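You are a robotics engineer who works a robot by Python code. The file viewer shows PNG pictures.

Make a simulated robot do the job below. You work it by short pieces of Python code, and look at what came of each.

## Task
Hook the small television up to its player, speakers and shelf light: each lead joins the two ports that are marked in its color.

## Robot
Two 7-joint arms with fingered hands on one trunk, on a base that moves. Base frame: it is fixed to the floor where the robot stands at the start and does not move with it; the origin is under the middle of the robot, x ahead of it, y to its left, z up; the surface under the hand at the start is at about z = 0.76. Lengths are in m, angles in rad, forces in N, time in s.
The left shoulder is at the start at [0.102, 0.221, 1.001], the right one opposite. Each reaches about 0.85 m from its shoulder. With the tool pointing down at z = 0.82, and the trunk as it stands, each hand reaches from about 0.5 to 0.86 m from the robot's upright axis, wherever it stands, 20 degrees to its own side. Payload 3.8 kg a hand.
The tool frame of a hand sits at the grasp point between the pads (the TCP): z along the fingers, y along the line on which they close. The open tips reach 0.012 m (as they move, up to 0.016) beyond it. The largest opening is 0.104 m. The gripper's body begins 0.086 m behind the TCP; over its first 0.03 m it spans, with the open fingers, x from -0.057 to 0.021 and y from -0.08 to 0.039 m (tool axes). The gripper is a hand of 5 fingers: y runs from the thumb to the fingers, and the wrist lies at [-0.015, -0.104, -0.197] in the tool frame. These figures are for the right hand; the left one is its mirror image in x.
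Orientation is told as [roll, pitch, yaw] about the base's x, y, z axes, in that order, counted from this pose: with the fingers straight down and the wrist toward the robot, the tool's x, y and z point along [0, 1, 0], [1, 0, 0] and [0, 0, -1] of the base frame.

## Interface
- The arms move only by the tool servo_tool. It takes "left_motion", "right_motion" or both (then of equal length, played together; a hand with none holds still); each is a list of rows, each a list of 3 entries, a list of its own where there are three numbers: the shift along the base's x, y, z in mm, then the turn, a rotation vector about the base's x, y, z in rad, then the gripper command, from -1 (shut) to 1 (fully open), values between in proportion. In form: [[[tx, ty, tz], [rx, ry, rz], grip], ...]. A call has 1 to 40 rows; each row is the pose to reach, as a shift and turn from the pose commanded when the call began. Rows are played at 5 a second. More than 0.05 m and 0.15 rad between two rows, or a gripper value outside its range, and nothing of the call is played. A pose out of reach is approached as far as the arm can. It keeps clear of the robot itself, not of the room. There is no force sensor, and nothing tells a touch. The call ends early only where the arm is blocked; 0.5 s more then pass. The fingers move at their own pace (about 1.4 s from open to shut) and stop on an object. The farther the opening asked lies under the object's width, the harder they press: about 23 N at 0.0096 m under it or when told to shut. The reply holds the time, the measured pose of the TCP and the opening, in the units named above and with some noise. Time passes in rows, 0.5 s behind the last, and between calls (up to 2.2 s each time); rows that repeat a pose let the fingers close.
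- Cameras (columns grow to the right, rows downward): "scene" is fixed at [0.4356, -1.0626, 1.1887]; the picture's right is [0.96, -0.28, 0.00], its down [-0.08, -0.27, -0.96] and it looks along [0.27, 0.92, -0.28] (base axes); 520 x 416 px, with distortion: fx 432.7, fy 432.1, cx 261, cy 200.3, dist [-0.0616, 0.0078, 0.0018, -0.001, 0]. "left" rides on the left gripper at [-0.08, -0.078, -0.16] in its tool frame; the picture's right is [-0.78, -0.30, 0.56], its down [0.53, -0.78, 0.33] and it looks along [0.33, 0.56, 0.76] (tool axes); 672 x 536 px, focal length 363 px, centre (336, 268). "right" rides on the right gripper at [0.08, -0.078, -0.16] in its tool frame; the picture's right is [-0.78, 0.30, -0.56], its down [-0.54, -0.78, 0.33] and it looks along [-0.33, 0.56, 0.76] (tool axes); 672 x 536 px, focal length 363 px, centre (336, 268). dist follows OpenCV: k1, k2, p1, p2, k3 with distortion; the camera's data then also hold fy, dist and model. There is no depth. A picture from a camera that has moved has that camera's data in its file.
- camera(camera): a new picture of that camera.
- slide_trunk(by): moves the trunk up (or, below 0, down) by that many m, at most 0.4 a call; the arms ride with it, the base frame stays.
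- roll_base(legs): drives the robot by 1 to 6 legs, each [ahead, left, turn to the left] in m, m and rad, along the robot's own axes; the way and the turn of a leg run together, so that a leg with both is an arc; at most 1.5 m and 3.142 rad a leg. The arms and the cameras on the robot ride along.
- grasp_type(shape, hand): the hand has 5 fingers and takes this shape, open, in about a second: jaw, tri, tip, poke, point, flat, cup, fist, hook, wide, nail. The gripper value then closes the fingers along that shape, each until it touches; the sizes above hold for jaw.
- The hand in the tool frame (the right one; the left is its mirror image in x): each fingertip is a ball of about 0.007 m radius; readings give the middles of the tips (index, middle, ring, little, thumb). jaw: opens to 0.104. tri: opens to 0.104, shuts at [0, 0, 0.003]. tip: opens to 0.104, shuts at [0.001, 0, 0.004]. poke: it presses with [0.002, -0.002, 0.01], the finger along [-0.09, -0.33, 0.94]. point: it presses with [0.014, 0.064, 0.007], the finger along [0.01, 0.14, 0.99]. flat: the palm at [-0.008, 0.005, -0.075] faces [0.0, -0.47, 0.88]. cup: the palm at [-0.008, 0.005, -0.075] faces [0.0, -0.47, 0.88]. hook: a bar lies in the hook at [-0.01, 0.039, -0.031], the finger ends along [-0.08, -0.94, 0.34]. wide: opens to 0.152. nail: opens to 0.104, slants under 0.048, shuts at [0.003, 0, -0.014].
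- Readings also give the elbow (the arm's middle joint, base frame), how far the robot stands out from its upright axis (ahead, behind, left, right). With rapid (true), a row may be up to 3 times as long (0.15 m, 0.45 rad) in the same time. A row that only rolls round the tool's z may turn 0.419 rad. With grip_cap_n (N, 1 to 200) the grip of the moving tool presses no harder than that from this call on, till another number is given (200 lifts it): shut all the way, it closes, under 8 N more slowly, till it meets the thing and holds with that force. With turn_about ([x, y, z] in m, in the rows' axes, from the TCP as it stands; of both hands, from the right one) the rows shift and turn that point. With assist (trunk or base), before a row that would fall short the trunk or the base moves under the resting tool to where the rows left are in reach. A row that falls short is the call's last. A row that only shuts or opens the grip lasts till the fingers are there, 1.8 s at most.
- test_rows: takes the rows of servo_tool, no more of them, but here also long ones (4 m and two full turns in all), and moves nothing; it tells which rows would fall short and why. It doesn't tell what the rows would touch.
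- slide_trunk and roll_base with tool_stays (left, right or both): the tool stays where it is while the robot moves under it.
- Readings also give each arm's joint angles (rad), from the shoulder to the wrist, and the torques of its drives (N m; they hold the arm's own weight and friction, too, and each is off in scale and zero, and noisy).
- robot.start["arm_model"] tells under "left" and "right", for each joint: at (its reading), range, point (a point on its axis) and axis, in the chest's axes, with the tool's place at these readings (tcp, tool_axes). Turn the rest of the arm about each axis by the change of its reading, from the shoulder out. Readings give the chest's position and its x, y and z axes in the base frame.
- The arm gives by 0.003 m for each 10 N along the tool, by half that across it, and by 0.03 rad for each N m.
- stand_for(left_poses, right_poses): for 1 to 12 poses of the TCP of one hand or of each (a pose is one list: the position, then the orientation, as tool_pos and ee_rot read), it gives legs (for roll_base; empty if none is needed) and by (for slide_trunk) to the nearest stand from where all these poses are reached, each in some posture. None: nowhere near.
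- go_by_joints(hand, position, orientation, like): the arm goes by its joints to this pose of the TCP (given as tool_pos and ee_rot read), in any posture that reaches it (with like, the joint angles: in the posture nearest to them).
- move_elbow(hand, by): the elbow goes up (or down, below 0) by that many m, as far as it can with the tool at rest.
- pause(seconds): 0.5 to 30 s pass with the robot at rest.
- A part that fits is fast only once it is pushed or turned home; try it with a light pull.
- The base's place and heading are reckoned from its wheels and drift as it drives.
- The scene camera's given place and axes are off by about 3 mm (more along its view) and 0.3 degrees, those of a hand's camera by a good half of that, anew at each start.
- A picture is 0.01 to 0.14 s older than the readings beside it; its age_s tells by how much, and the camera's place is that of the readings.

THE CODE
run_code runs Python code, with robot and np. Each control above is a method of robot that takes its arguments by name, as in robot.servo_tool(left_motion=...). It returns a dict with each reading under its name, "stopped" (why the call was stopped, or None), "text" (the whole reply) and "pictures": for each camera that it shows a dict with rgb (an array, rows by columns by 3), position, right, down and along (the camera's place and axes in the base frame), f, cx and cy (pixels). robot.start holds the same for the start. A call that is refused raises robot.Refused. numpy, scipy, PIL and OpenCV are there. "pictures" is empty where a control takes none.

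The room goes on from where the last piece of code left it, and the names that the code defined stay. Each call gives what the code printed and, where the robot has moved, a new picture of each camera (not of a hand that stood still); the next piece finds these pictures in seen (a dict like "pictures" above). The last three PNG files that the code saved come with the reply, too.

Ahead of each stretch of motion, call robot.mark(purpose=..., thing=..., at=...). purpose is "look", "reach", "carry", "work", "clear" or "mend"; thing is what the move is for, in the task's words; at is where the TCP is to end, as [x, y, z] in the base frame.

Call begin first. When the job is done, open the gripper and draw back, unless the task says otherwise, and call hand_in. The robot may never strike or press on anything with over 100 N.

Request:
begin()

```text
The code runs in /workdir/runs/start0.
clock: 0.0
left_tool_pos: [0.6013, 0.0048, 1.2262]
left_ee_rot: [-0.001, 0.001, 0.0]
left_width: 0.1034
left_shape: jaw
left_fingertips: [[-0.0058, 0.0572, 0.0033], [0.0108, 0.059, 0.0033], [0.0281, 0.0601, -0.0004], [0.0435, 0.0567, -0.0187], [0.0001, -0.0596, 0.0024]]
left_joint angles: [2.639, -0.045, -1.304, 0.569, -1.744, 1.789, -2.534]
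left_joint torques: [12.94, 2.72, 3.05, -1.2, -0.44, -0.63, 0.06]
left_elbow: [0.3122, 0.1786, 1.2009]
right_tool_pos: [0.4453, -0.3977, 1.1527]
right_ee_rot: [0.0, -0.001, 0.0]
right_width: 0.1034
right_shape: jaw
right_fingertips: [[0.0056, 0.0578, 0.0033], [-0.0111, 0.0594, 0.0033], [-0.0283, 0.0588, 0.0], [-0.0427, 0.0574, -0.019], [-0.0009, -0.0588, 0.0016]]
right_joint angles: [2.365, 1.267, -0.962, 1.656, 1.552, -2.011, 0.368]
right_joint torques: [7.28, -4.61, 6.01, -0.02, -0.17, 0.78, -0.1]
right_elbow: [0.1931, -0.4903, 1.0649]
trunk travel left (down, up): [-0.1, 0.356]
robot x, y, heading: [-0.0013, -0.0045, 0.003]
stands out: [0.676, 0.316, 0.294, 0.56]
chest position: [0.0636, 0.0004, 1.0133]
chest axes: [[0.9459, 0.0, -0.3246], [0.0, 1.0, 0.0001], [0.3246, -0.0001, 0.9459]]
at 0 s; pictures: scene, right, left
```

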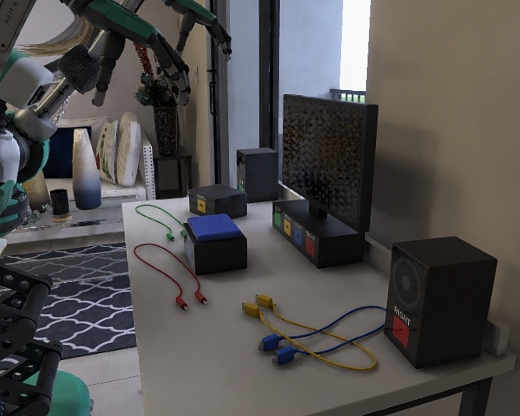

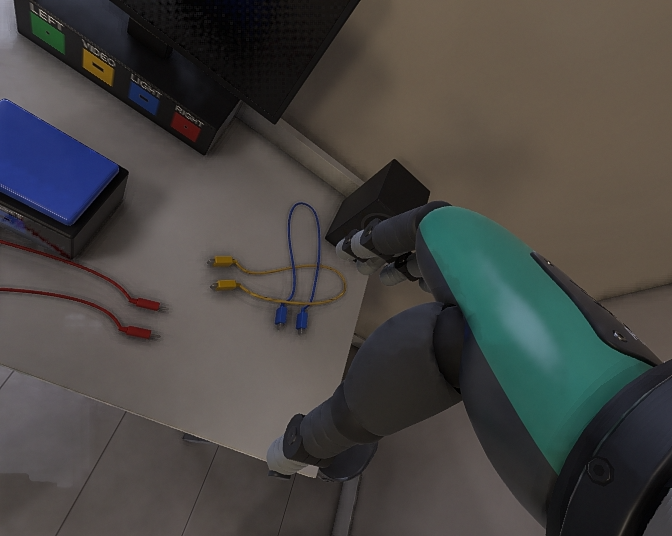

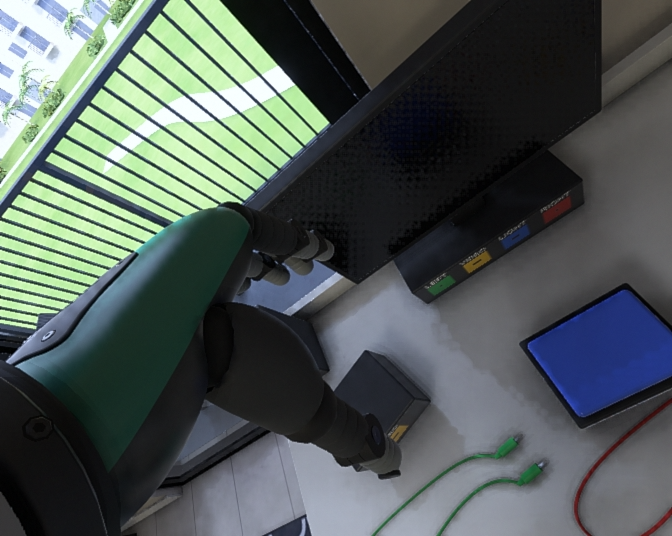

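```python
import numpy as np, cv2
from PIL import Image
st=robot.start
print(st.keys())
for k,v in st['pictures'].items():
    print(k,{a:(b if a!='rgb' else b.shape) for a,b in v.items()})
print(st['arm_model'])
def save(img,name,scale=2,box=None):
    if box is not None:
        img=img[box[1]:box[3],box[0]:box[2]]
    im=cv2.resize(img,None,fx=scale,fy=scale,interpolation=cv2.INTER_CUBIC)
    Image.fromarray(im).save(name)
P0=st['pictures']
save(P0['scene']['rgb'],'a.png',3,(100,80,520,416))
save(P0['right']['rgb'],'b.png',3,(0,0,450,400))
save(P0['left']['rgb'],'c.png',3,(250,130,672,536))
```

```text
dict_keys(['stopped', 'text', 'clock', 'left_tool_pos', 'left_ee_rot', 'left_width', 'left_shape', 'left_fingertips', 'left_joint angles', 'left_joint torques', 'left_elbow', 'right_tool_pos', 'right_ee_rot', 'right_width', 'right_shape', 'right_fingertips', 'right_joint angles', 'right_joint torques', 'right_elbow', 'trunk travel left (down, up)', 'robot x, y, heading', 'stands out', 'chest position', 'chest axes', 'pictures', 'arm_model'])
scene {'position': array([ 0.4356, -1.0626,  1.1887]), 'right': array([ 0.9605, -0.2783,  0.    ]), 'down': array([-0.0788, -0.2719, -0.9591]), 'along': array([ 0.2669,  0.9212, -0.2831]), 'f': 432.7, 'cx': 261.0, 'cy': 200.3, 'fy': 432.1, 'dist': array([-0.0616,  0.0078,  0.0018, -0.001 ,  0.    ]), 'model': 'radial', 'age_s': 0.041, 'rgb': (416, 520, 3)}
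right {'position': array([ 0.3668, -0.3182,  1.3133]), 'right': array([ 0.2967, -0.7761,  0.5565]), 'down': array([-0.7773, -0.5347, -0.3314]), 'along': array([ 0.5547, -0.3343, -0.7619]), 'f': 363.0, 'cx': 336.0, 'cy': 268.0, 'age_s': 0.029, 'rgb': (536, 672, 3)}
left {'position': array([ 0.5225, -0.0746,  1.3862]), 'right': array([-0.2965, -0.7766, -0.5557]), 'down': array([-0.7776,  0.5341, -0.3317]), 'along': array([ 0.5545,  0.3337, -0.7624]), 'f': 363.0, 'cx': 336.0, 'cy': 268.0, 'age_s': 0.028, 'rgb': (536, 672, 3)}
{'left': {'at': [2.63946, -0.04538, -1.30376, 0.56898, -1.74393, 1.78984, -2.53335], 'range': [[-1.15192, 2.96706], [-0.40143, 2.56563], [-2.56563, 2.56563], [0.03491, 2.51327], [-2.86234, 2.86234], [-2.00713, 2.00713], [-3.00197, 3.00197]], 'point': [[0.0396, 0.1522, 0.0001], [0.0396, 0.2212, 0.0001], [0.0817, 0.2172, 0.0769], [0.1725, 0.1795, 0.2585], [0.2146, 0.1443, 0.3527], [0.2746, 0.02, 0.5279], [0.3201, 0.02, 0.4971]], 'axis': [[0.0, -1.0, 0.0001], [-0.8767, 0.0001, 0.4811], [-0.4806, 0.0454, -0.8758], [0.8398, -0.2637, -0.4745], [-0.2688, 0.5574, -0.7855], [0.3198, 0.8209, 0.473], [-0.8284, 0.0001, 0.5601]], 'slides': [False, False, False, False, False, False, False], 'tcp': [0.4374, 0.0049, 0.3752], 'tool_axes': [[-0.0002, 1.0, -0.0004], [0.9459, 0.0003, 0.3246], [0.3246, -0.0003, -0.9459]]}, 'right': {'at': [2.36544, 1.26676, -0.96133, 1.65684, 1.55177, -2.0101, 0.36861], 'range': [[-1.15192, 2.96706], [-0.40143, 2.56563], [-2.56563, 2.56563], [0.03491, 2.51327], [-2.86234, 2.86234], [-2.00713, 2.00713], [-3.00197, 3.00197]], 'point': [[0.0396, -0.152, 0.0002], [0.0396, -0.221, 0.0002], [0.0579, -0.3046, 0.0189], [0.1049, -0.4923, 0.091], [0.1241, -0.4855, 0.1981], [0.151, -0.4127, 0.4072], [0.1966, -0.4127, 0.3764]], 'axis': [[0.0, -1.0, 0.0001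], [0.7138, -0.0001, -0.7003], [0.2096, -0.9541, 0.2138], [-0.9678, -0.1713, 0.1843], [0.1207, 0.3267, 0.9374], [0.2023, -0.9326, 0.299], [0.8283, 0.0001, -0.5603]], 'slides': [False, False, False, False, False, False, False], 'tcp': [0.3138, -0.3977, 0.2545], 'tool_axes': [[-0.0004, 1.0, -0.0005], [0.946, 0.0006, 0.3243], [0.3243, -0.0004, -0.946]]}}
at 0 s; pictures: a.png, b.png, c.png
```

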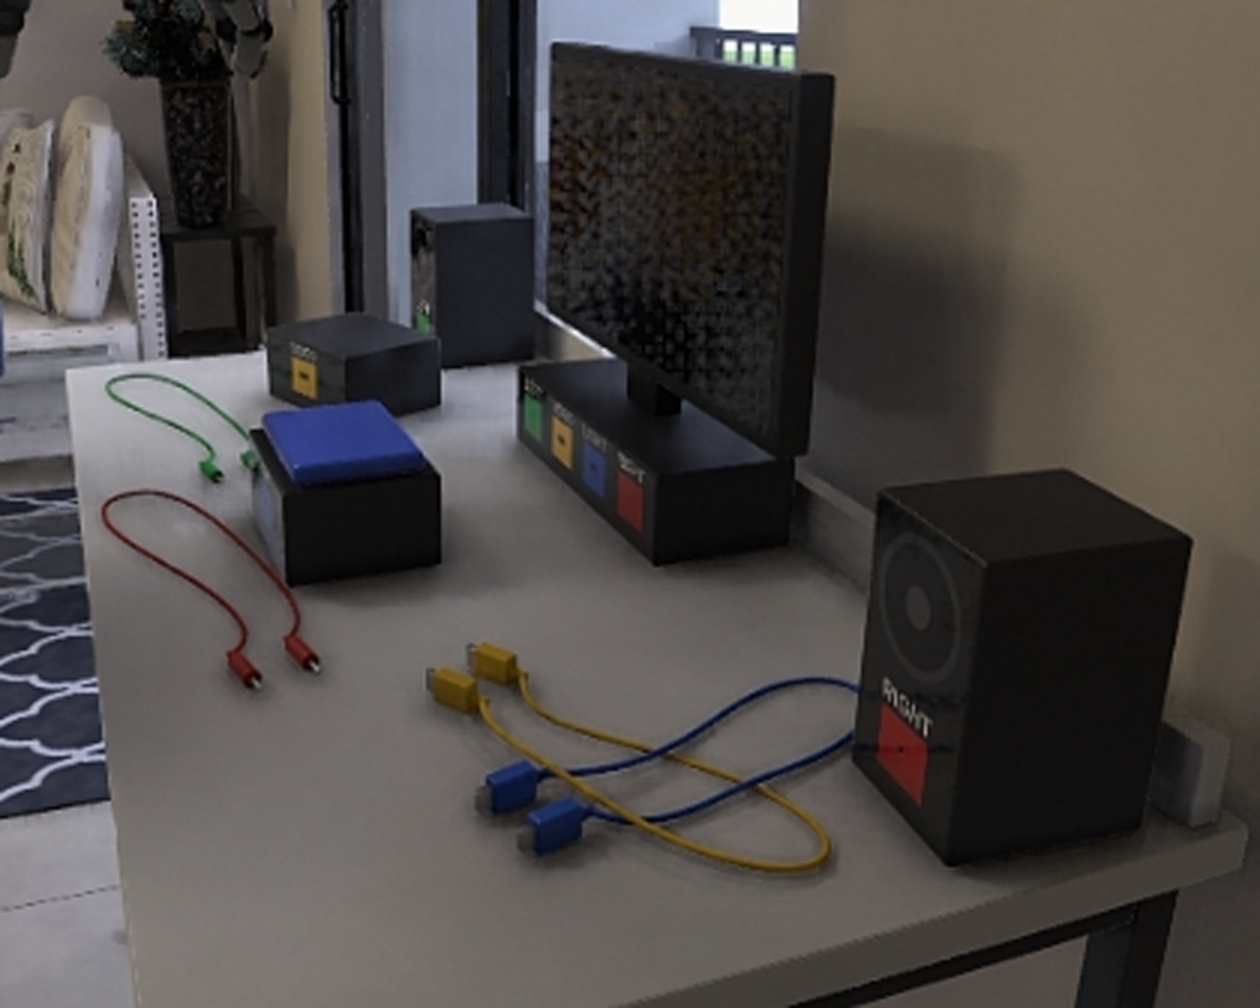

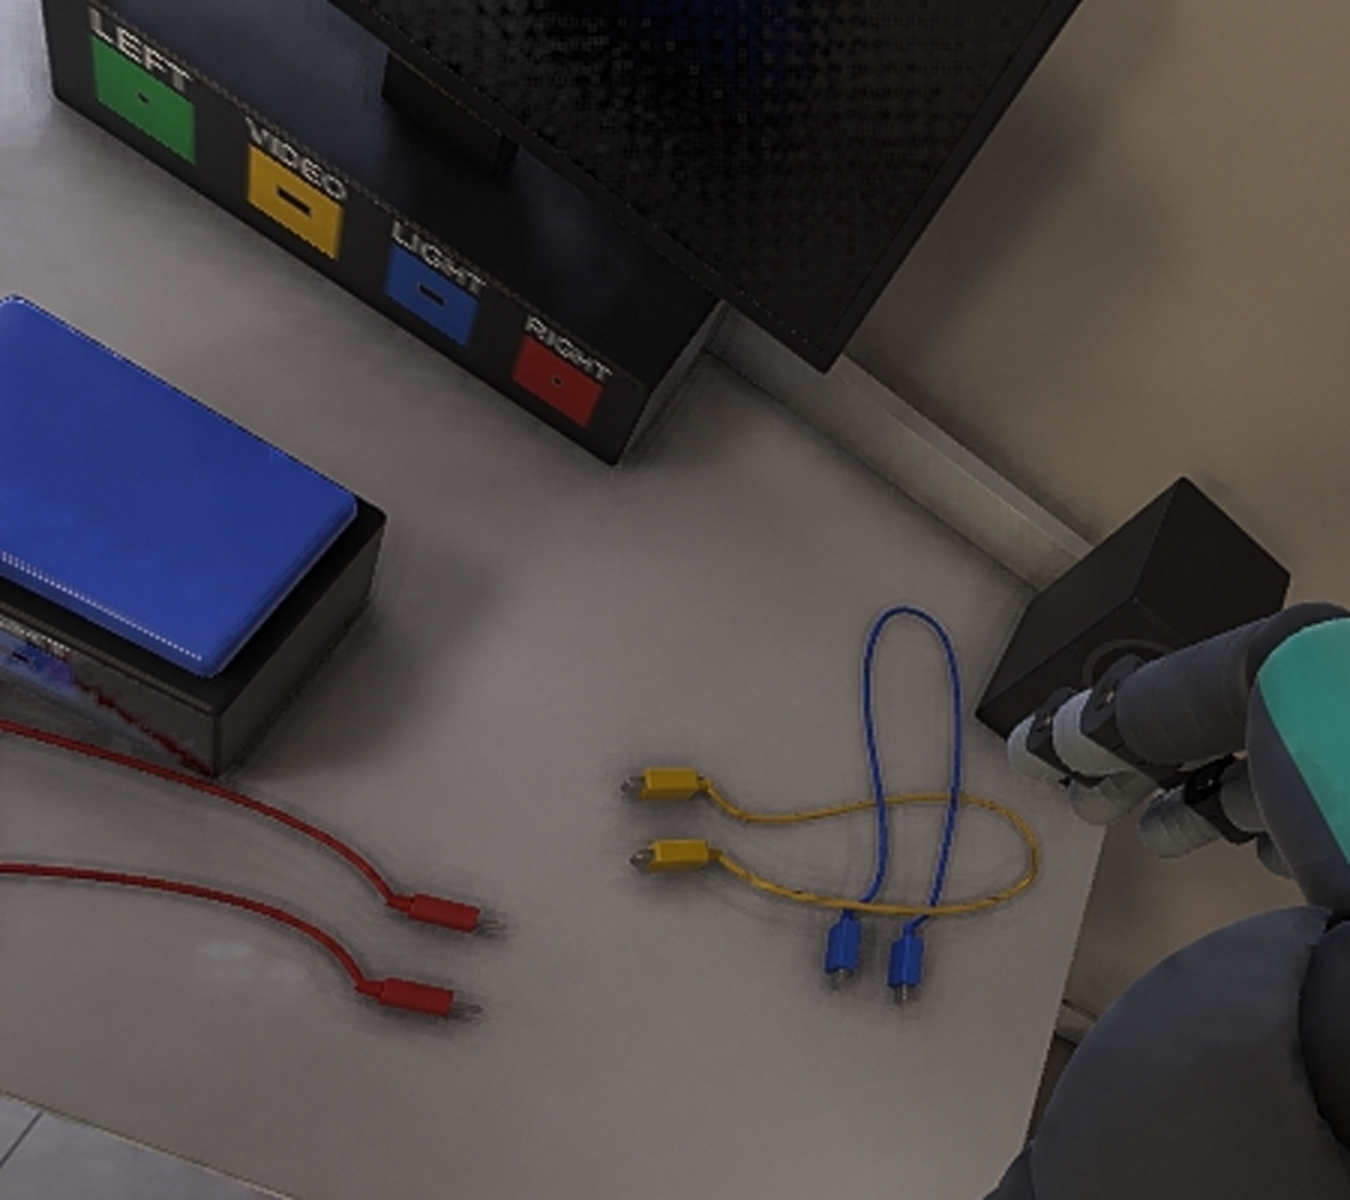

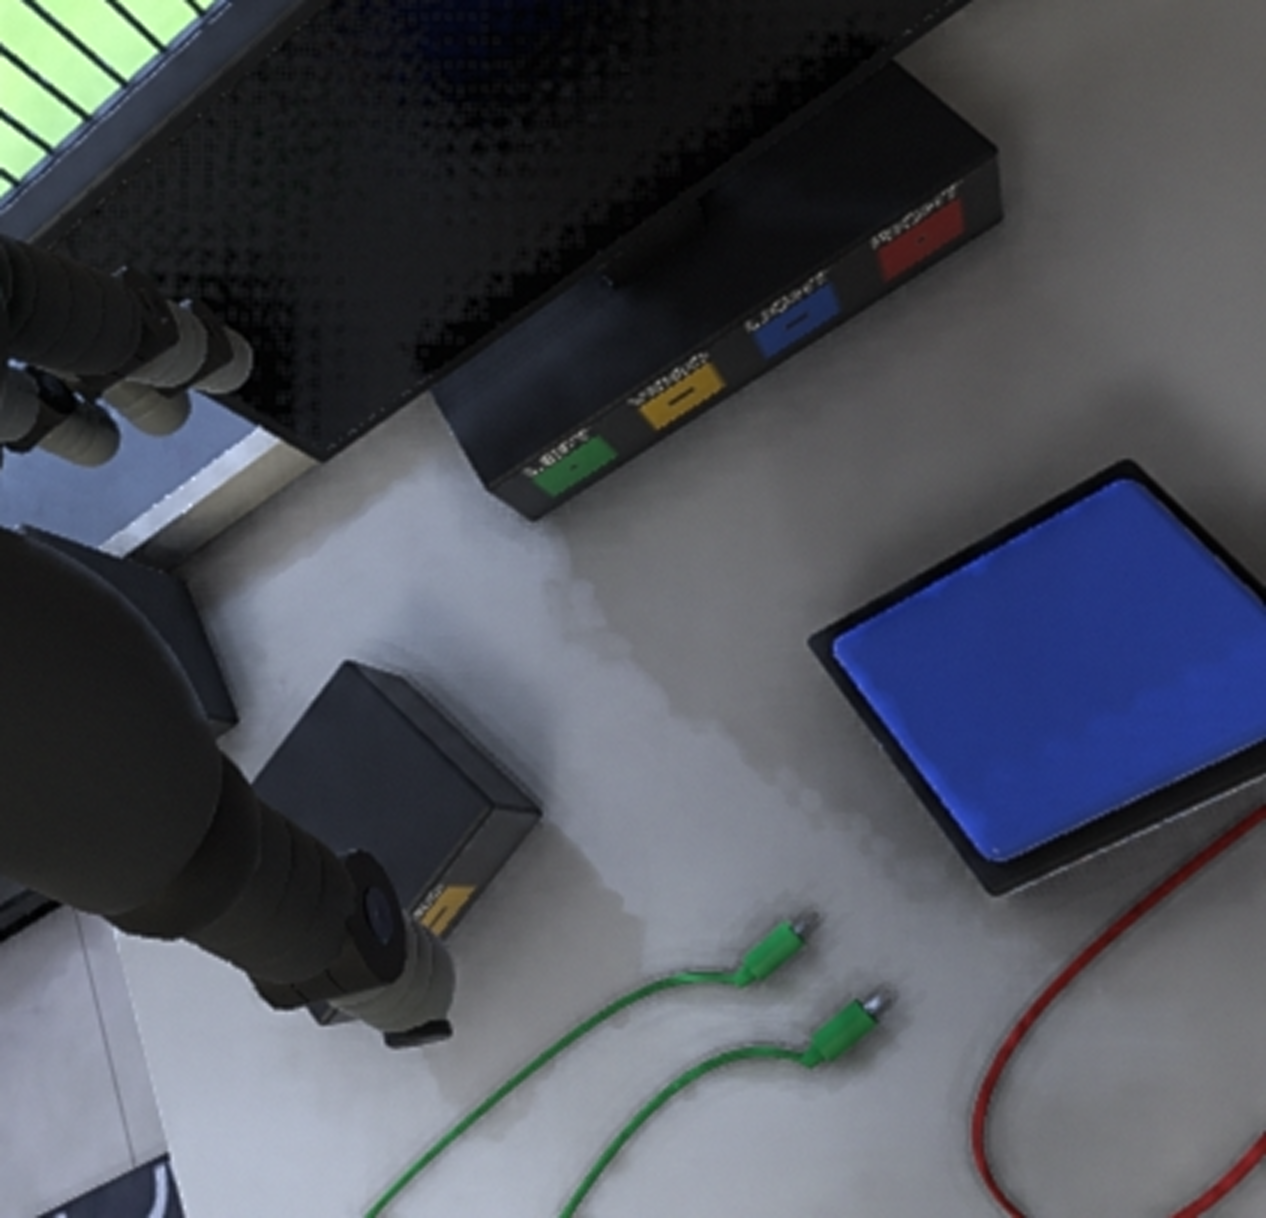

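```python
from scipy.spatial.transform import Rotation as Rot
from scipy.optimize import least_squares
np.set_printoptions(precision=4,suppress=True,linewidth=150)
def Kd(c):
    K=np.array([[c['f'],0,c['cx']],[0,c.get('fy',c['f']),c['cy']],[0,0,1.]])
    d=np.array(c.get('dist',np.zeros(5)),float)
    return K,d
def Rc(c):
    M=np.array([c['right'],c['down'],c['along']],float)
    u,s,vt=np.linalg.svd(M); return u@vt
def ray(c,uv):
    K,d=Kd(c)
    p=cv2.undistortPoints(np.array(uv,float).reshape(-1,1,2),K,d).reshape(-1,2)[0]
    v=Rc(c).T@np.array([p[0],p[1],1.]); return np.array(c['position'],float),v/np.linalg.norm(v)
def proj(c,P):
    P=np.array(P,float); sh=P.shape
    K,d=Kd(c)
    X=(P.reshape(-1,3)-c['position'])@Rc(c).T
    x=X[:,0]/X[:,2]; y=X[:,1]/X[:,2]; r2=x*x+y*y
    k=1+d[0]*r2+d[1]*r2*r2+d[4]*r2**3
    xd=x*k+2*d[2]*x*y+d[3]*(r2+2*x*x); yd=y*k+d[2]*(r2+2*y*y)+2*d[3]*x*y
    return np.stack([K[0,0]*xd+K[0,2],K[1,1]*yd+K[1,2]],-1).reshape(sh[:-1]+(2,))
def onz(c,uv,z):
    o,v=ray(c,uv); return o+v*(z-o[2])/v[2]
def onplane(c,uv,p0,n):
    o,v=ray(c,uv); return o+v*np.dot(np.array(p0)-o,n)/np.dot(v,n)
def tri(obs):
    A=np.zeros((3,3));b=np.zeros(3)
    for c,uv in obs:
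        o,v=ray(c,uv); M=np.eye(3)-np.outer(v,v); A+=M;b+=M@o
    P=np.linalg.solve(A,b)
    return P,[np.round(proj(c,P)-uv,1) for c,uv in obs]
def ortho(c,z,x0,x1,y0,y1,res=0.001):
    xs=np.arange(x1,x0,-res); ys=np.arange(y1,y0,-res)
    X,Y=np.meshgrid(xs,ys,indexing='ij')
    uv=proj(c,np.stack([X,Y,np.full_like(X,z)],-1)).astype(np.float32)
    im=cv2.remap(c['rgb'],uv[...,0],uv[...,1],cv2.INTER_CUBIC)
    return im
def grid(im,x0,x1,y0,y1,res,step=0.05):
    im=im.copy()
    for x in np.arange(np.ceil(x0/step)*step,x1,step):
        r=int(round((x1-x)/res)); 
        im[r:r+1,::4]=(255,255,0); cv2.putText(im,'%.2f'%x,(2,r-2),0,0.4,(255,255,0),1)
    for y in np.arange(np.ceil(y0/step)*step,y1,step):
        cc=int(round((y1-y)/res)); im[::4,cc:cc+1]=(255,255,0); cv2.putText(im,'%.2f'%y,(cc+2,12),0,0.4,(255,255,0),1)
    return im
def un(p,scale,box): # enlarged coords -> original
    return np.array([(p[0]+0.5)/scale-0.5+box[0],(p[1]+0.5)/scale-0.5+box[1]])
S,R,L=P0['scene'],P0['right'],P0['left']
s=lambda *p:(S,un(p,3,(100,80))); r=lambda *p:(R,un(p,3,(0,0))); l=lambda *p:(L,un(p,3,(250,130)))
pts={'tvG':[s(533,417),r(143,99),l(573,466)],'tvY':[s(562,441),r(293,200),l(681,396)],'tvB':[s(594,469),r(431,293),l(796,320)],'tvR':[s(629,500),r(557,380),l(920,239)],
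'tvcornerR':[s(656,564),r(616,465),l(1002,218)],'tvcornerRtop':[s(655,481),r(648,388),l(998,150)],'tvcornerL':[s(518,435),r(57,96),l(533,520)],
'playerport':[s(304,377),l(441,914)],'lightFRbot':[s(288,584),r(217,778)],'lightFRtop':[s(286,497),r(219,712)],'lightBRtop':[s(441,474),r(387,515)],
'screenBR':[s(790,458),r(826,372)],'screenBL':[s(534,302),l(321,462)],
'red1tip':[s(319,670),r(497,922)],'red2tip':[s(260,688),r(480,1011)],'y1':[s(495,662),r(670,782)],'y2':[s(455,688),r(680,855)],'b1':[s(512,786),r(843,945)],'b2':[s(556,826),r(905,960)],
'spkFL':[s(853,757),r(976,716)],'spkBLtop':[s(1066,469),r(1184,477)],'spkFLtop':[s(878,492),r(1136,597)],'spkBRtop':[s(1191,540),r(1290,577)],'g2':[s(210,468),l(845,1032)],
'playerFRbot':[s(345,421),l(541,813)],'playerFRtop':[s(345,359),l(492,806)],'playerBRtop':[s(440,339),l(347,661)]}
for k,v in pts.items(): print(k,*tri(v))
ext=(0.3,1.05,-0.6,0.6)
for n,c in zip('abc',(S,R,L)):
    Image.fromarray(grid(ortho(c,0.765,*ext),*ext,0.001)).save(n+'.png')
```

```text
tvG [0.7923 0.0084 0.8022] [array([-0.2,  0.3]), array([-0.8, -0.9]), array([ 0.3, -0.5])]
tvY [ 0.7955 -0.0613  0.8027] [array([-0.3,  0.3]), array([-0.5, -0.6]), array([ 0.1, -0.7])]
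tvB [ 0.7991 -0.1309  0.8024] [array([-0.2,  0.2]), array([-0.5, -0.4]), array([ 0.2, -0.6])]
tvR [ 0.8019 -0.2007  0.8023] [array([-0. ,  0.2]), array([-0.6, -0.6]), array([ 0.6, -0.5])]
tvcornerR [ 0.8062 -0.2444  0.7667] [array([-0.4,  0.6]), array([-1. , -0.8]), array([ 0.7, -1.4])]
tvcornerRtop [ 0.8049 -0.2433  0.8353] [array([ 0.4, -0.3]), array([-0.7,  0.4]), array([ 0.2, -0.3])]
tvcornerL [0.7903 0.049  0.7699] [array([-0.4,  0.6]), array([-1.2, -2. ]), array([ 0.6, -0.8])]
playerport [0.6084 0.1842 0.8052] [array([-0.1,  0. ]), array([-0. , -0.1])]
lightFRbot [ 0.5361 -0.2037  0.7689] [array([-0.4,  0.2]), array([ 0.4, -0.6])]
lightFRtop [ 0.5378 -0.203   0.8363] [array([-0.3,  0.2]), array([ 0.4, -0.5])]
lightBRtop [ 0.652  -0.1977  0.8389] [array([-0.6,  0.4]), array([ 0.7, -0.9])]
screenBR [ 0.8718 -0.313   0.8684] [array([-1. ,  1.1]), array([ 1.2, -1.4])]
screenBL [0.8321 0.1195 0.8842] [array([ 0.9, -0.5]), array([0.7, 1.6])]
red1tip [ 0.5379 -0.332   0.7693] [array([-0.3,  0.2]), array([ 0.3, -0.4])]
red2tip [ 0.4985 -0.3471  0.7711] [array([-0.6,  0.2]), array([ 0.5, -0.8])]
y1 [ 0.6444 -0.3653  0.7765] [array([-0.3,  0.2]), array([ 0.2, -0.3])]
y2 [ 0.6117 -0.3889  0.7765] [array([-0.5,  0.3]), array([ 0.3, -0.5])]
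b1 [ 0.6161 -0.4909  0.7741] [array([-0.5,  0.3]), array([ 0.3, -0.5])]
b2 [ 0.6281 -0.529   0.7731] [array([-0.4,  0.2]), array([ 0.2, -0.4])]
spkFL [ 0.811  -0.5124  0.7679] [array([-0.7,  0.6]), array([ 0.5, -0.6])]
spkBLtop [ 0.9269 -0.5176  0.9314] [array([-0.5,  0.6]), array([ 0.5, -0.5])]
spkFLtop [ 0.8115 -0.5128  0.9308] [array([ 0.2, -0.2]), array([-0.2,  0.2])]
spkBRtop [ 0.922  -0.6135  0.9308] [array([-0.5,  0.6]), array([ 0.4, -0.4])]
g2 [0.5006 0.0322 0.7753] [array([-0.2,  0. ]), array([-0.2, -0.4])]
playerFRbot [0.6375 0.1198 0.777 ] [array([-0.1,  0. ]), array([-0.1, -0.1])]
playerFRtop [0.6392 0.122  0.8389] [array([-0.3,  0.1]), array([-0.2, -0.5])]
playerBRtop [0.7445 0.1688 0.838 ] [array([-0.4,  0.2]), array([-0.3, -0.8])]
at 0 s; pictures: a.png, b.png, c.png
```

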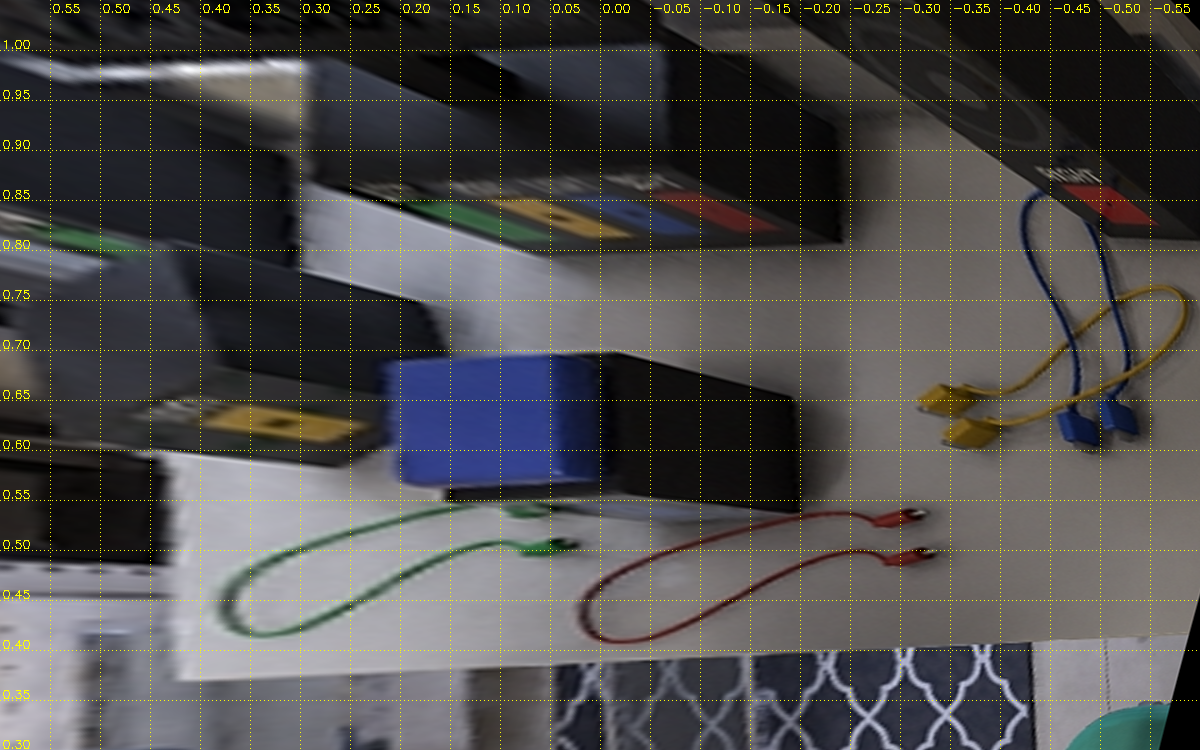

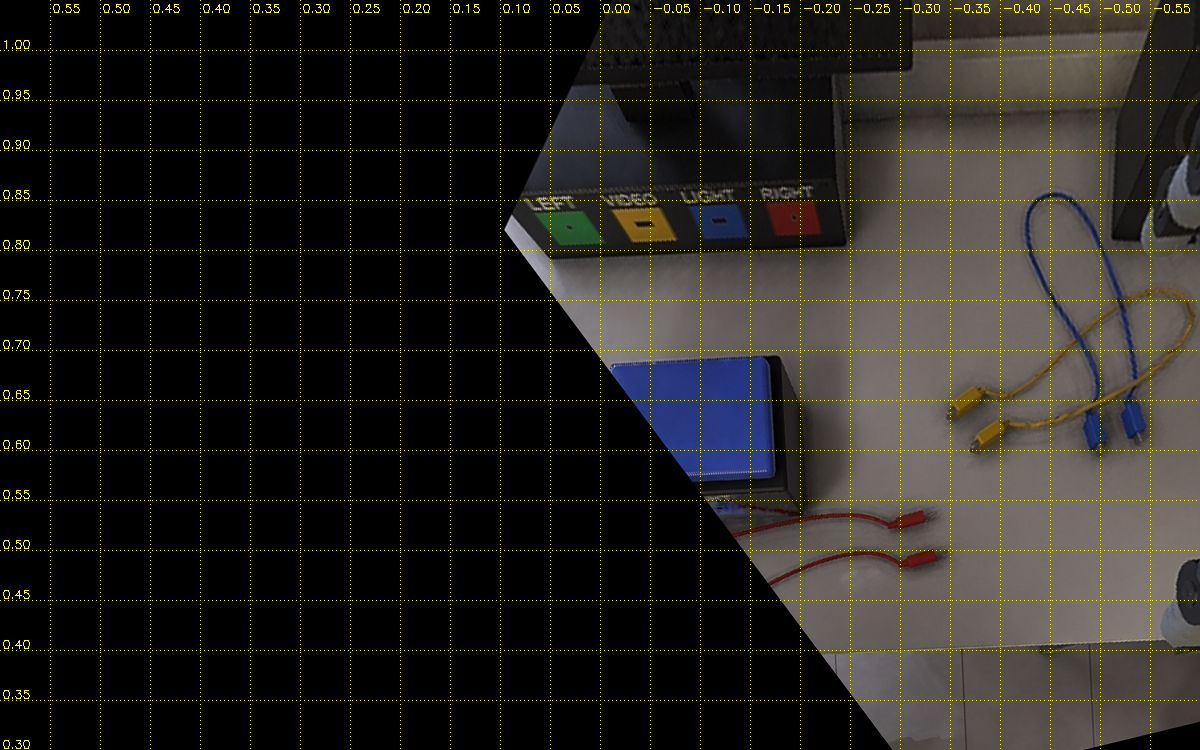

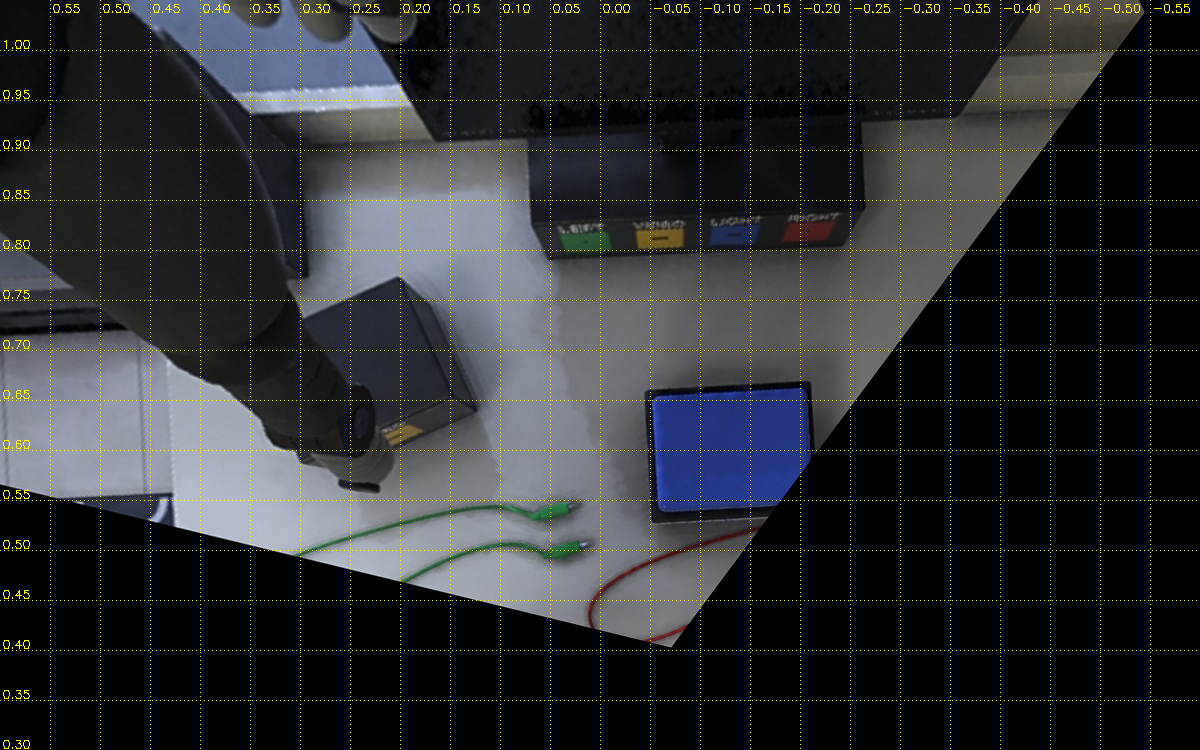

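```python
def shot(name,n=4):
    cs=[robot.camera(camera=name) for i in range(n)]
    ps=[c['pictures'][name] for c in cs]
    c=dict(ps[-1]); c['rgb']=np.mean([p['rgb'].astype(float) for p in ps],0).round().astype(np.uint8)
    for k in ('position','right','down','along'): c[k]=np.mean([p[k] for p in ps],0)
    c['rd']=cs
    return c
S1=shot('scene',6);R1=shot('right',6);L1=shot('left',6)
print(R1['rd'][-1]['text'])
print([c['pictures']['right']['position'] for c in R1['rd']])
print([c['right_tool_pos'] for c in R1['rd']],[c['right_ee_rot'] for c in R1['rd']])
def gam(im,g=0.7): return (255*(im/255.)**g).astype(np.uint8)
save(gam(S1['rgb']),'a.png',12,(230,285,320,375))
save(gam(R1['rgb']),'b.png',9,(195,240,325,345))
save(gam(R1['rgb']),'c.png',6,(10,0,220,160))
```

```text
taken
[array([ 0.3668, -0.3182,  1.3133]), array([ 0.3668, -0.3182,  1.3133]), array([ 0.3668, -0.3182,  1.3133]), array([ 0.3668, -0.3182,  1.3133]), array([ 0.3668, -0.3182,  1.3133]), array([ 0.3668, -0.3182,  1.3133])]
Traceback (most recent call last):
  File "code3", line 12, in <module>
    print([c['right_tool_pos'] for c in R1['rd']],[c['right_ee_rot'] for c in R1['rd']])
           ~^^^^^^^^^^^^^^^^^^
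KeyError: 'right_tool_pos'
at 0 s; pictures: none, as the robot has not moved
```

```python
print(R1['rd'][-1].keys())
def gam(im,g=0.7): return (255*(im/255.)**g).astype(np.uint8)
save(gam(S1['rgb']),'a.png',12,(230,285,320,375))
save(gam(R1['rgb']),'b.png',9,(195,240,325,345))
save(gam(R1['rgb']),'c.png',6,(10,0,220,160))
```

```text
dict_keys(['stopped', 'text', 'taken', 'pictures'])
at 0 s; pictures: a.png, b.png, c.png
```

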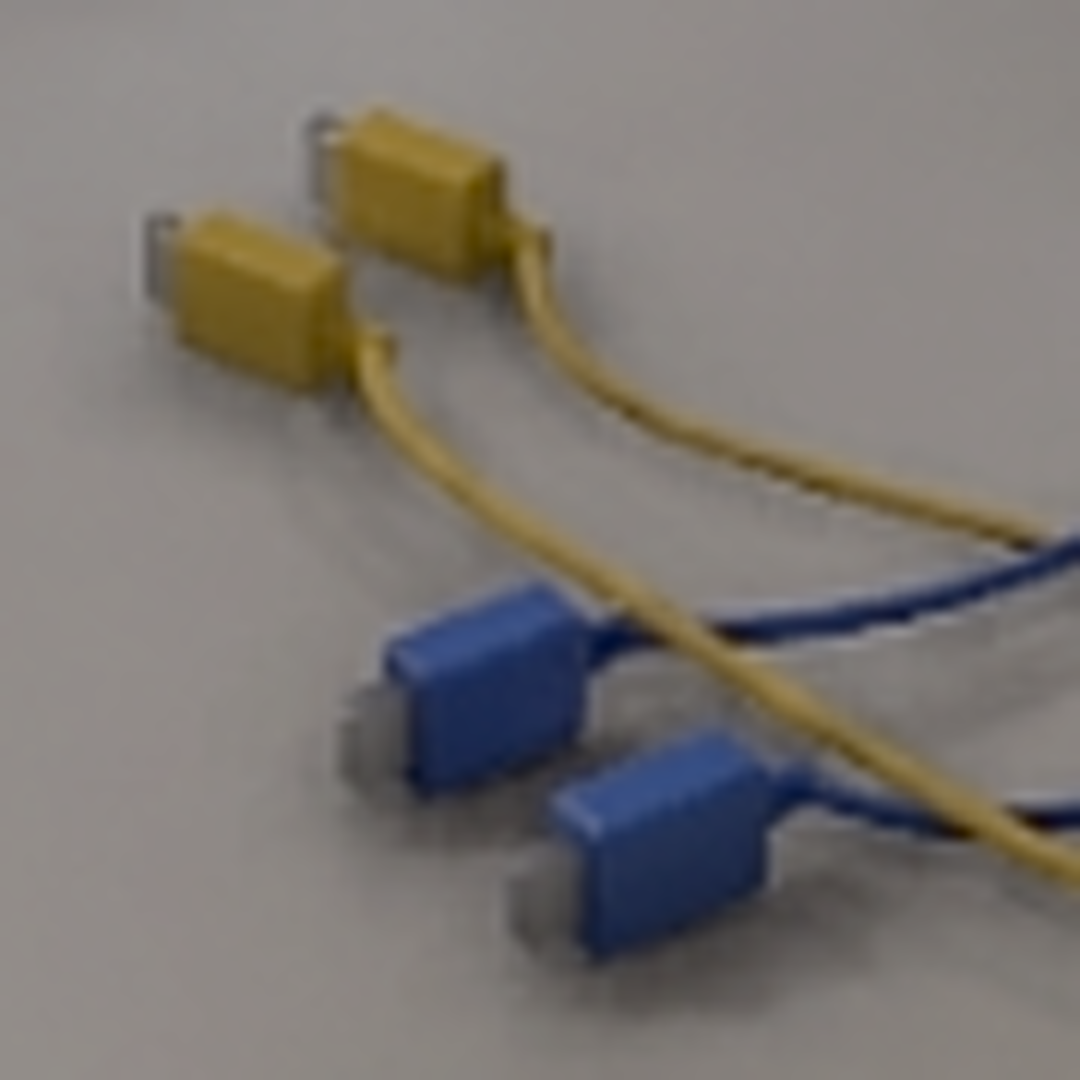

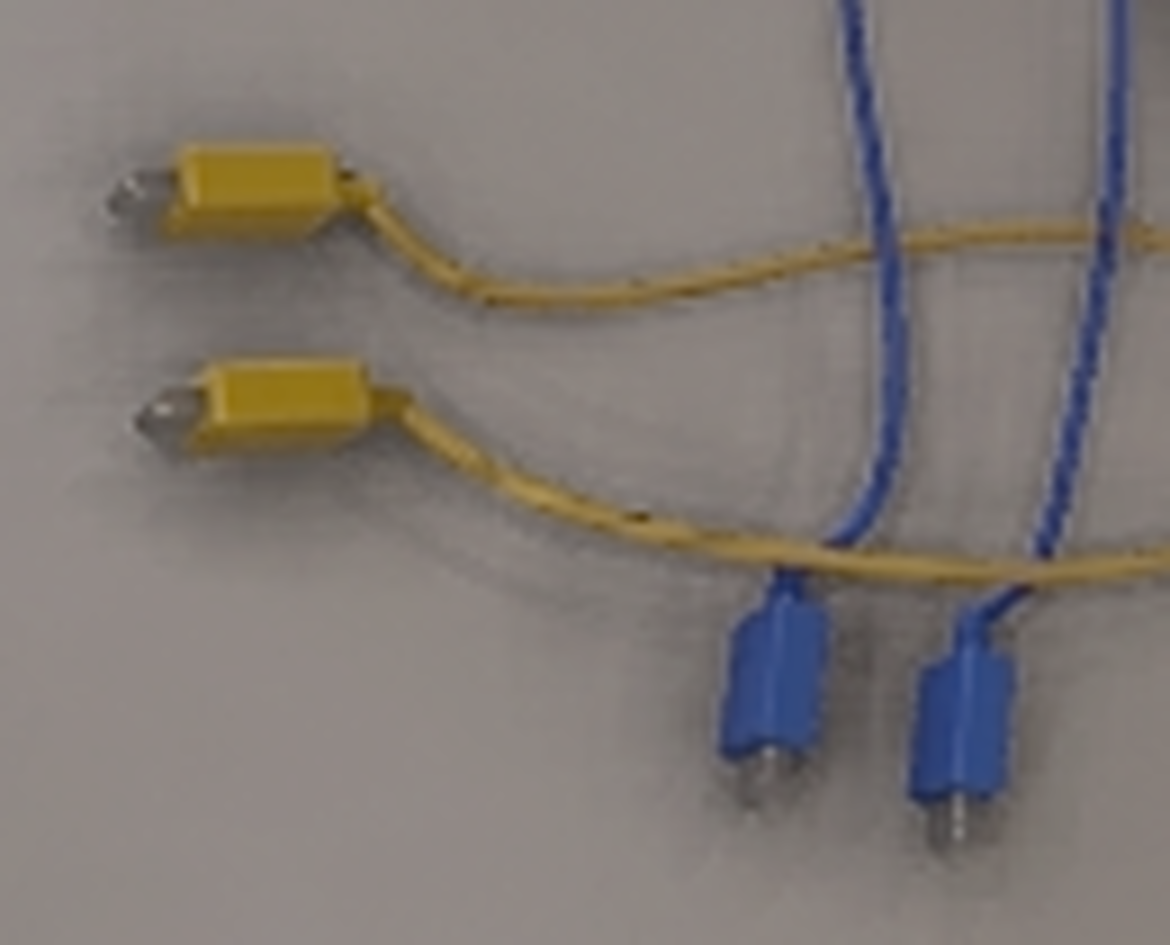

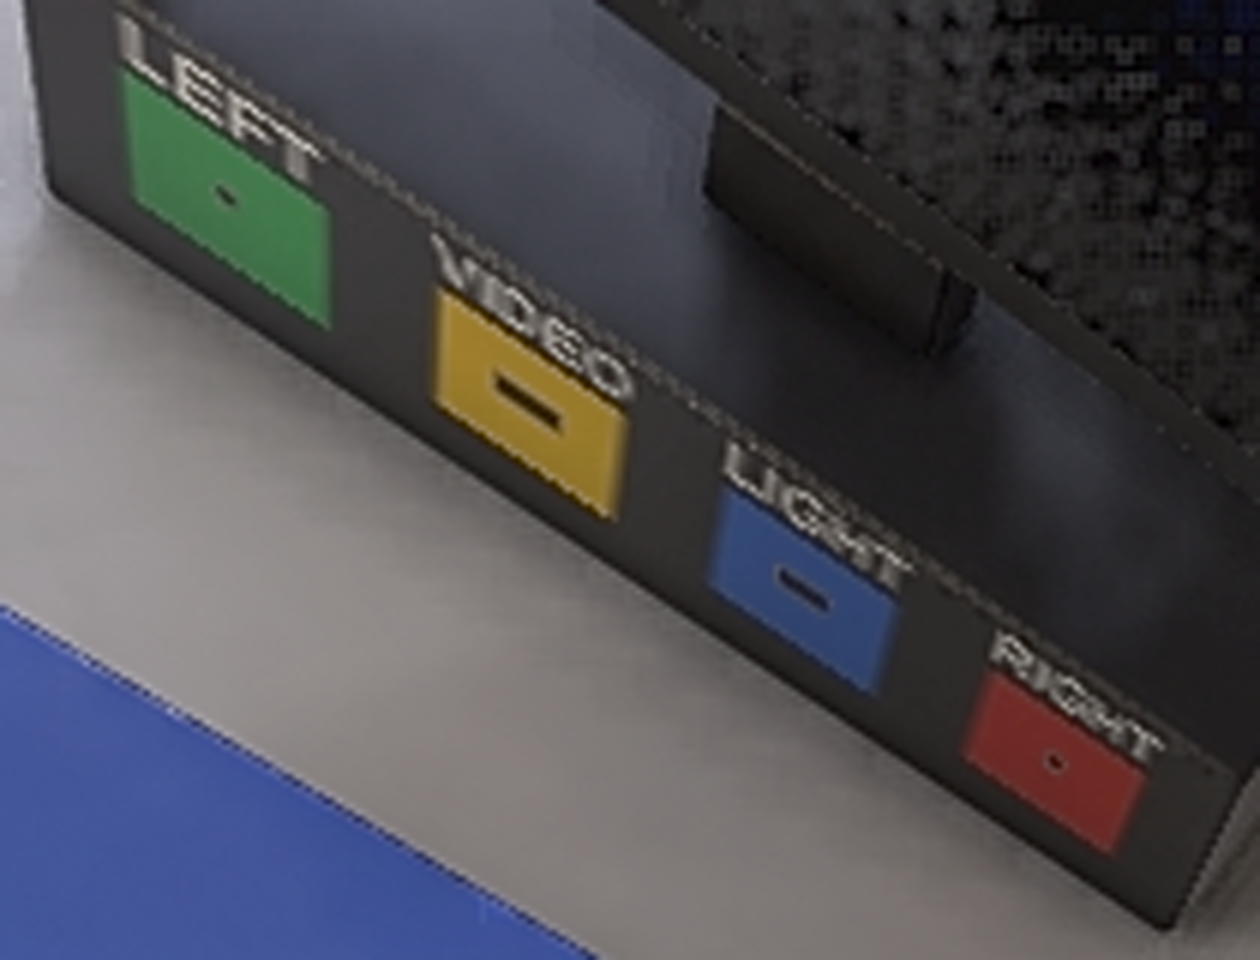

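```python
AM=st['arm_model']
R0=np.array([[0,1,0],[1,0,0],[0,0,-1.]]).T
def rot2R(e): return Rot.from_euler('xyz',e).as_matrix()@R0
def R2rot(M): return Rot.from_matrix(M@R0.T).as_euler('xyz')
def rv(v): return Rot.from_rotvec(v).as_matrix()
def fk_chest(h,q):
    m=AM[h]; Rm=np.eye(3); t=np.zeros(3); pts=[]
    for i in range(7):
        p=np.array(m['point'][i]); a=np.array(m['axis'][i]); a=a/np.linalg.norm(a)
        pts.append(Rm@p+t)
        Ri=cv2.Rodrigues(a*(q[i]-m['at'][i]))[0]
        t=Rm@(p-Ri@p)+t; Rm=Rm@Ri
    return Rm@np.array(m['tcp'])+t, Rm@np.array(m['tool_axes']).T, np.array(pts)
def chest(rd): return np.array(rd['chest position']),np.array(rd['chest axes']).T
def fk(h,q,ch):
    p,M,pts=fk_chest(h,q); return ch[0]+ch[1]@p,ch[1]@M,pts@ch[1].T+ch[0]
ch0=chest(st)
for h in('left','right'):
    p,M,pts=fk(h,st[h+'_joint angles'],ch0); print(p,R2rot(M)); print(pts)
    print('in tool',(pts-p)@M)
for h,c in(('left',L),('right',R)):
    M=rot2R(st[h+'_ee_rot']); print(h,(c['position']-st[h+'_tool_pos'])@M,Rc(c)@M)
box=(230,285); s2=lambda *p:(S1,un(p,12,box)); r2=lambda *p:(R1,un(p,9,(195,240)))
for k,v in {'y1 top front mid':[s2(360,125),r2(182,178)],'y1 top back mid':[s2(487,175),r2(334,176)],'y2 top front mid':[s2(205,228),r2(212,394)],'y2 top back mid':[s2(330,268),r2(368,392)],
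 'y2 bot front near':[s2(180,342),r2(190,453)],'y2 bot back near':[s2(308,394),r2(345,448)],'y2 top back near':[s2(312,283),r2(368,420)],
 'b2 top front R':[s2(590,835),r2(1005,797)],'b2 top front L':[s2(552,797),r2(955,795)],'b2 top back R':[s2(765,765),r2(1017,655)],'b1 top front R':[s2(420,688),r2(817,753)],'b1 top back R':[s2(590,620),r2(832,603)]}.items(): print(k,*tri(v))
print(onz(S1,un((590,962),12,box),0.767))
```

```text
[0.5995 0.0054 1.2261] [-0.0002 -0.0003 -0.    ]
[[0.1011 0.1526 1.0006]
 [0.1011 0.2216 1.0006]
 [0.1659 0.2176 1.0595]
 [0.3108 0.18   1.2017]
 [0.3812 0.1448 1.2772]
 [0.495  0.0205 1.4233]
 [0.528  0.0205 1.3795]]
in tool [[ 0.1472 -0.4985  0.2254]
 [ 0.2162 -0.4985  0.2254]
 [ 0.2122 -0.4337  0.1664]
 [ 0.1746 -0.2887  0.0242]
 [ 0.1394 -0.2182 -0.0512]
 [ 0.0151 -0.1044 -0.1973]
 [ 0.0151 -0.0714 -0.1534]]
[ 0.443  -0.3976  1.1517] [-0.0002  0.0025  0.0003]
[[ 0.1011 -0.1516  1.0006]
 [ 0.1011 -0.2206  1.0006]
 [ 0.1245 -0.3042  1.0123]
 [ 0.1924 -0.4919  1.0652]
 [ 0.2454 -0.4852  1.1602]
 [ 0.339  -0.4127  1.3492]
 [ 0.372  -0.4127  1.3052]]
in tool [[ 0.2462 -0.3415  0.1519]
 [ 0.1772 -0.3415  0.1519]
 [ 0.0935 -0.3182  0.1401]
 [-0.0942 -0.2505  0.0871]
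 [-0.0875 -0.1977 -0.008 ]
 [-0.015  -0.1045 -0.1973]
 [-0.015  -0.0714 -0.1533]]
left [-0.0796 -0.079  -0.1598] [[-0.7762 -0.296   0.5568]
 [ 0.5345 -0.7773  0.3319]
 [ 0.3345  0.5552  0.7615]]
right [ 0.0795 -0.0783 -0.1607] [[-0.7761  0.2972 -0.5562]
 [-0.5347 -0.7777  0.3306]
 [-0.3343  0.554   0.7625]]
y1 top front mid [ 0.6367 -0.3535  0.7821] [array([-0.8,  0.5]), array([ 0.6, -0.9])]
y1 top back mid [ 0.6516 -0.3752  0.7829] [array([-0.5,  0.3]), array([ 0.4, -0.6])]
y2 top front mid [ 0.6053 -0.3765  0.7814] [array([-0.8,  0.5]), array([ 0.6, -1. ])]
y2 top back mid [ 0.619  -0.3988  0.7847] [array([-0.9,  0.5]), array([ 0.6, -1. ])]
y2 bot front near [ 0.6007 -0.3802  0.7648] [array([-0.6,  0.3]), array([ 0.5, -0.7])]
y2 bot back near [ 0.6151 -0.4028  0.7667] [array([-0.5,  0.3]), array([ 0.3, -0.5])]
y2 top back near [ 0.6152 -0.4012  0.784 ] [array([-1. ,  0.6]), array([ 0.7, -1.2])]
b2 top front R [ 0.6143 -0.5387  0.7842] [array([-0.5,  0.3]), array([ 0.3, -0.5])]
b2 top front L [ 0.6111 -0.5297  0.7834] [array([-1.2,  0.7]), array([ 0.7, -1.1])]
b2 top back R [ 0.6409 -0.5304  0.7836] [array([-0.4,  0.2]), array([ 0.2, -0.3])]
b1 top front R [ 0.6032 -0.5014  0.7831] [array([-0.5,  0.3]), array([ 0.3, -0.5])]
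b1 top back R [ 0.6301 -0.4924  0.7828] [array([-0.2,  0.1]), array([ 0.1, -0.2])]
[ 0.6148 -0.5405  0.767 ]
at 0 s; pictures: none, as the robot has not moved
```

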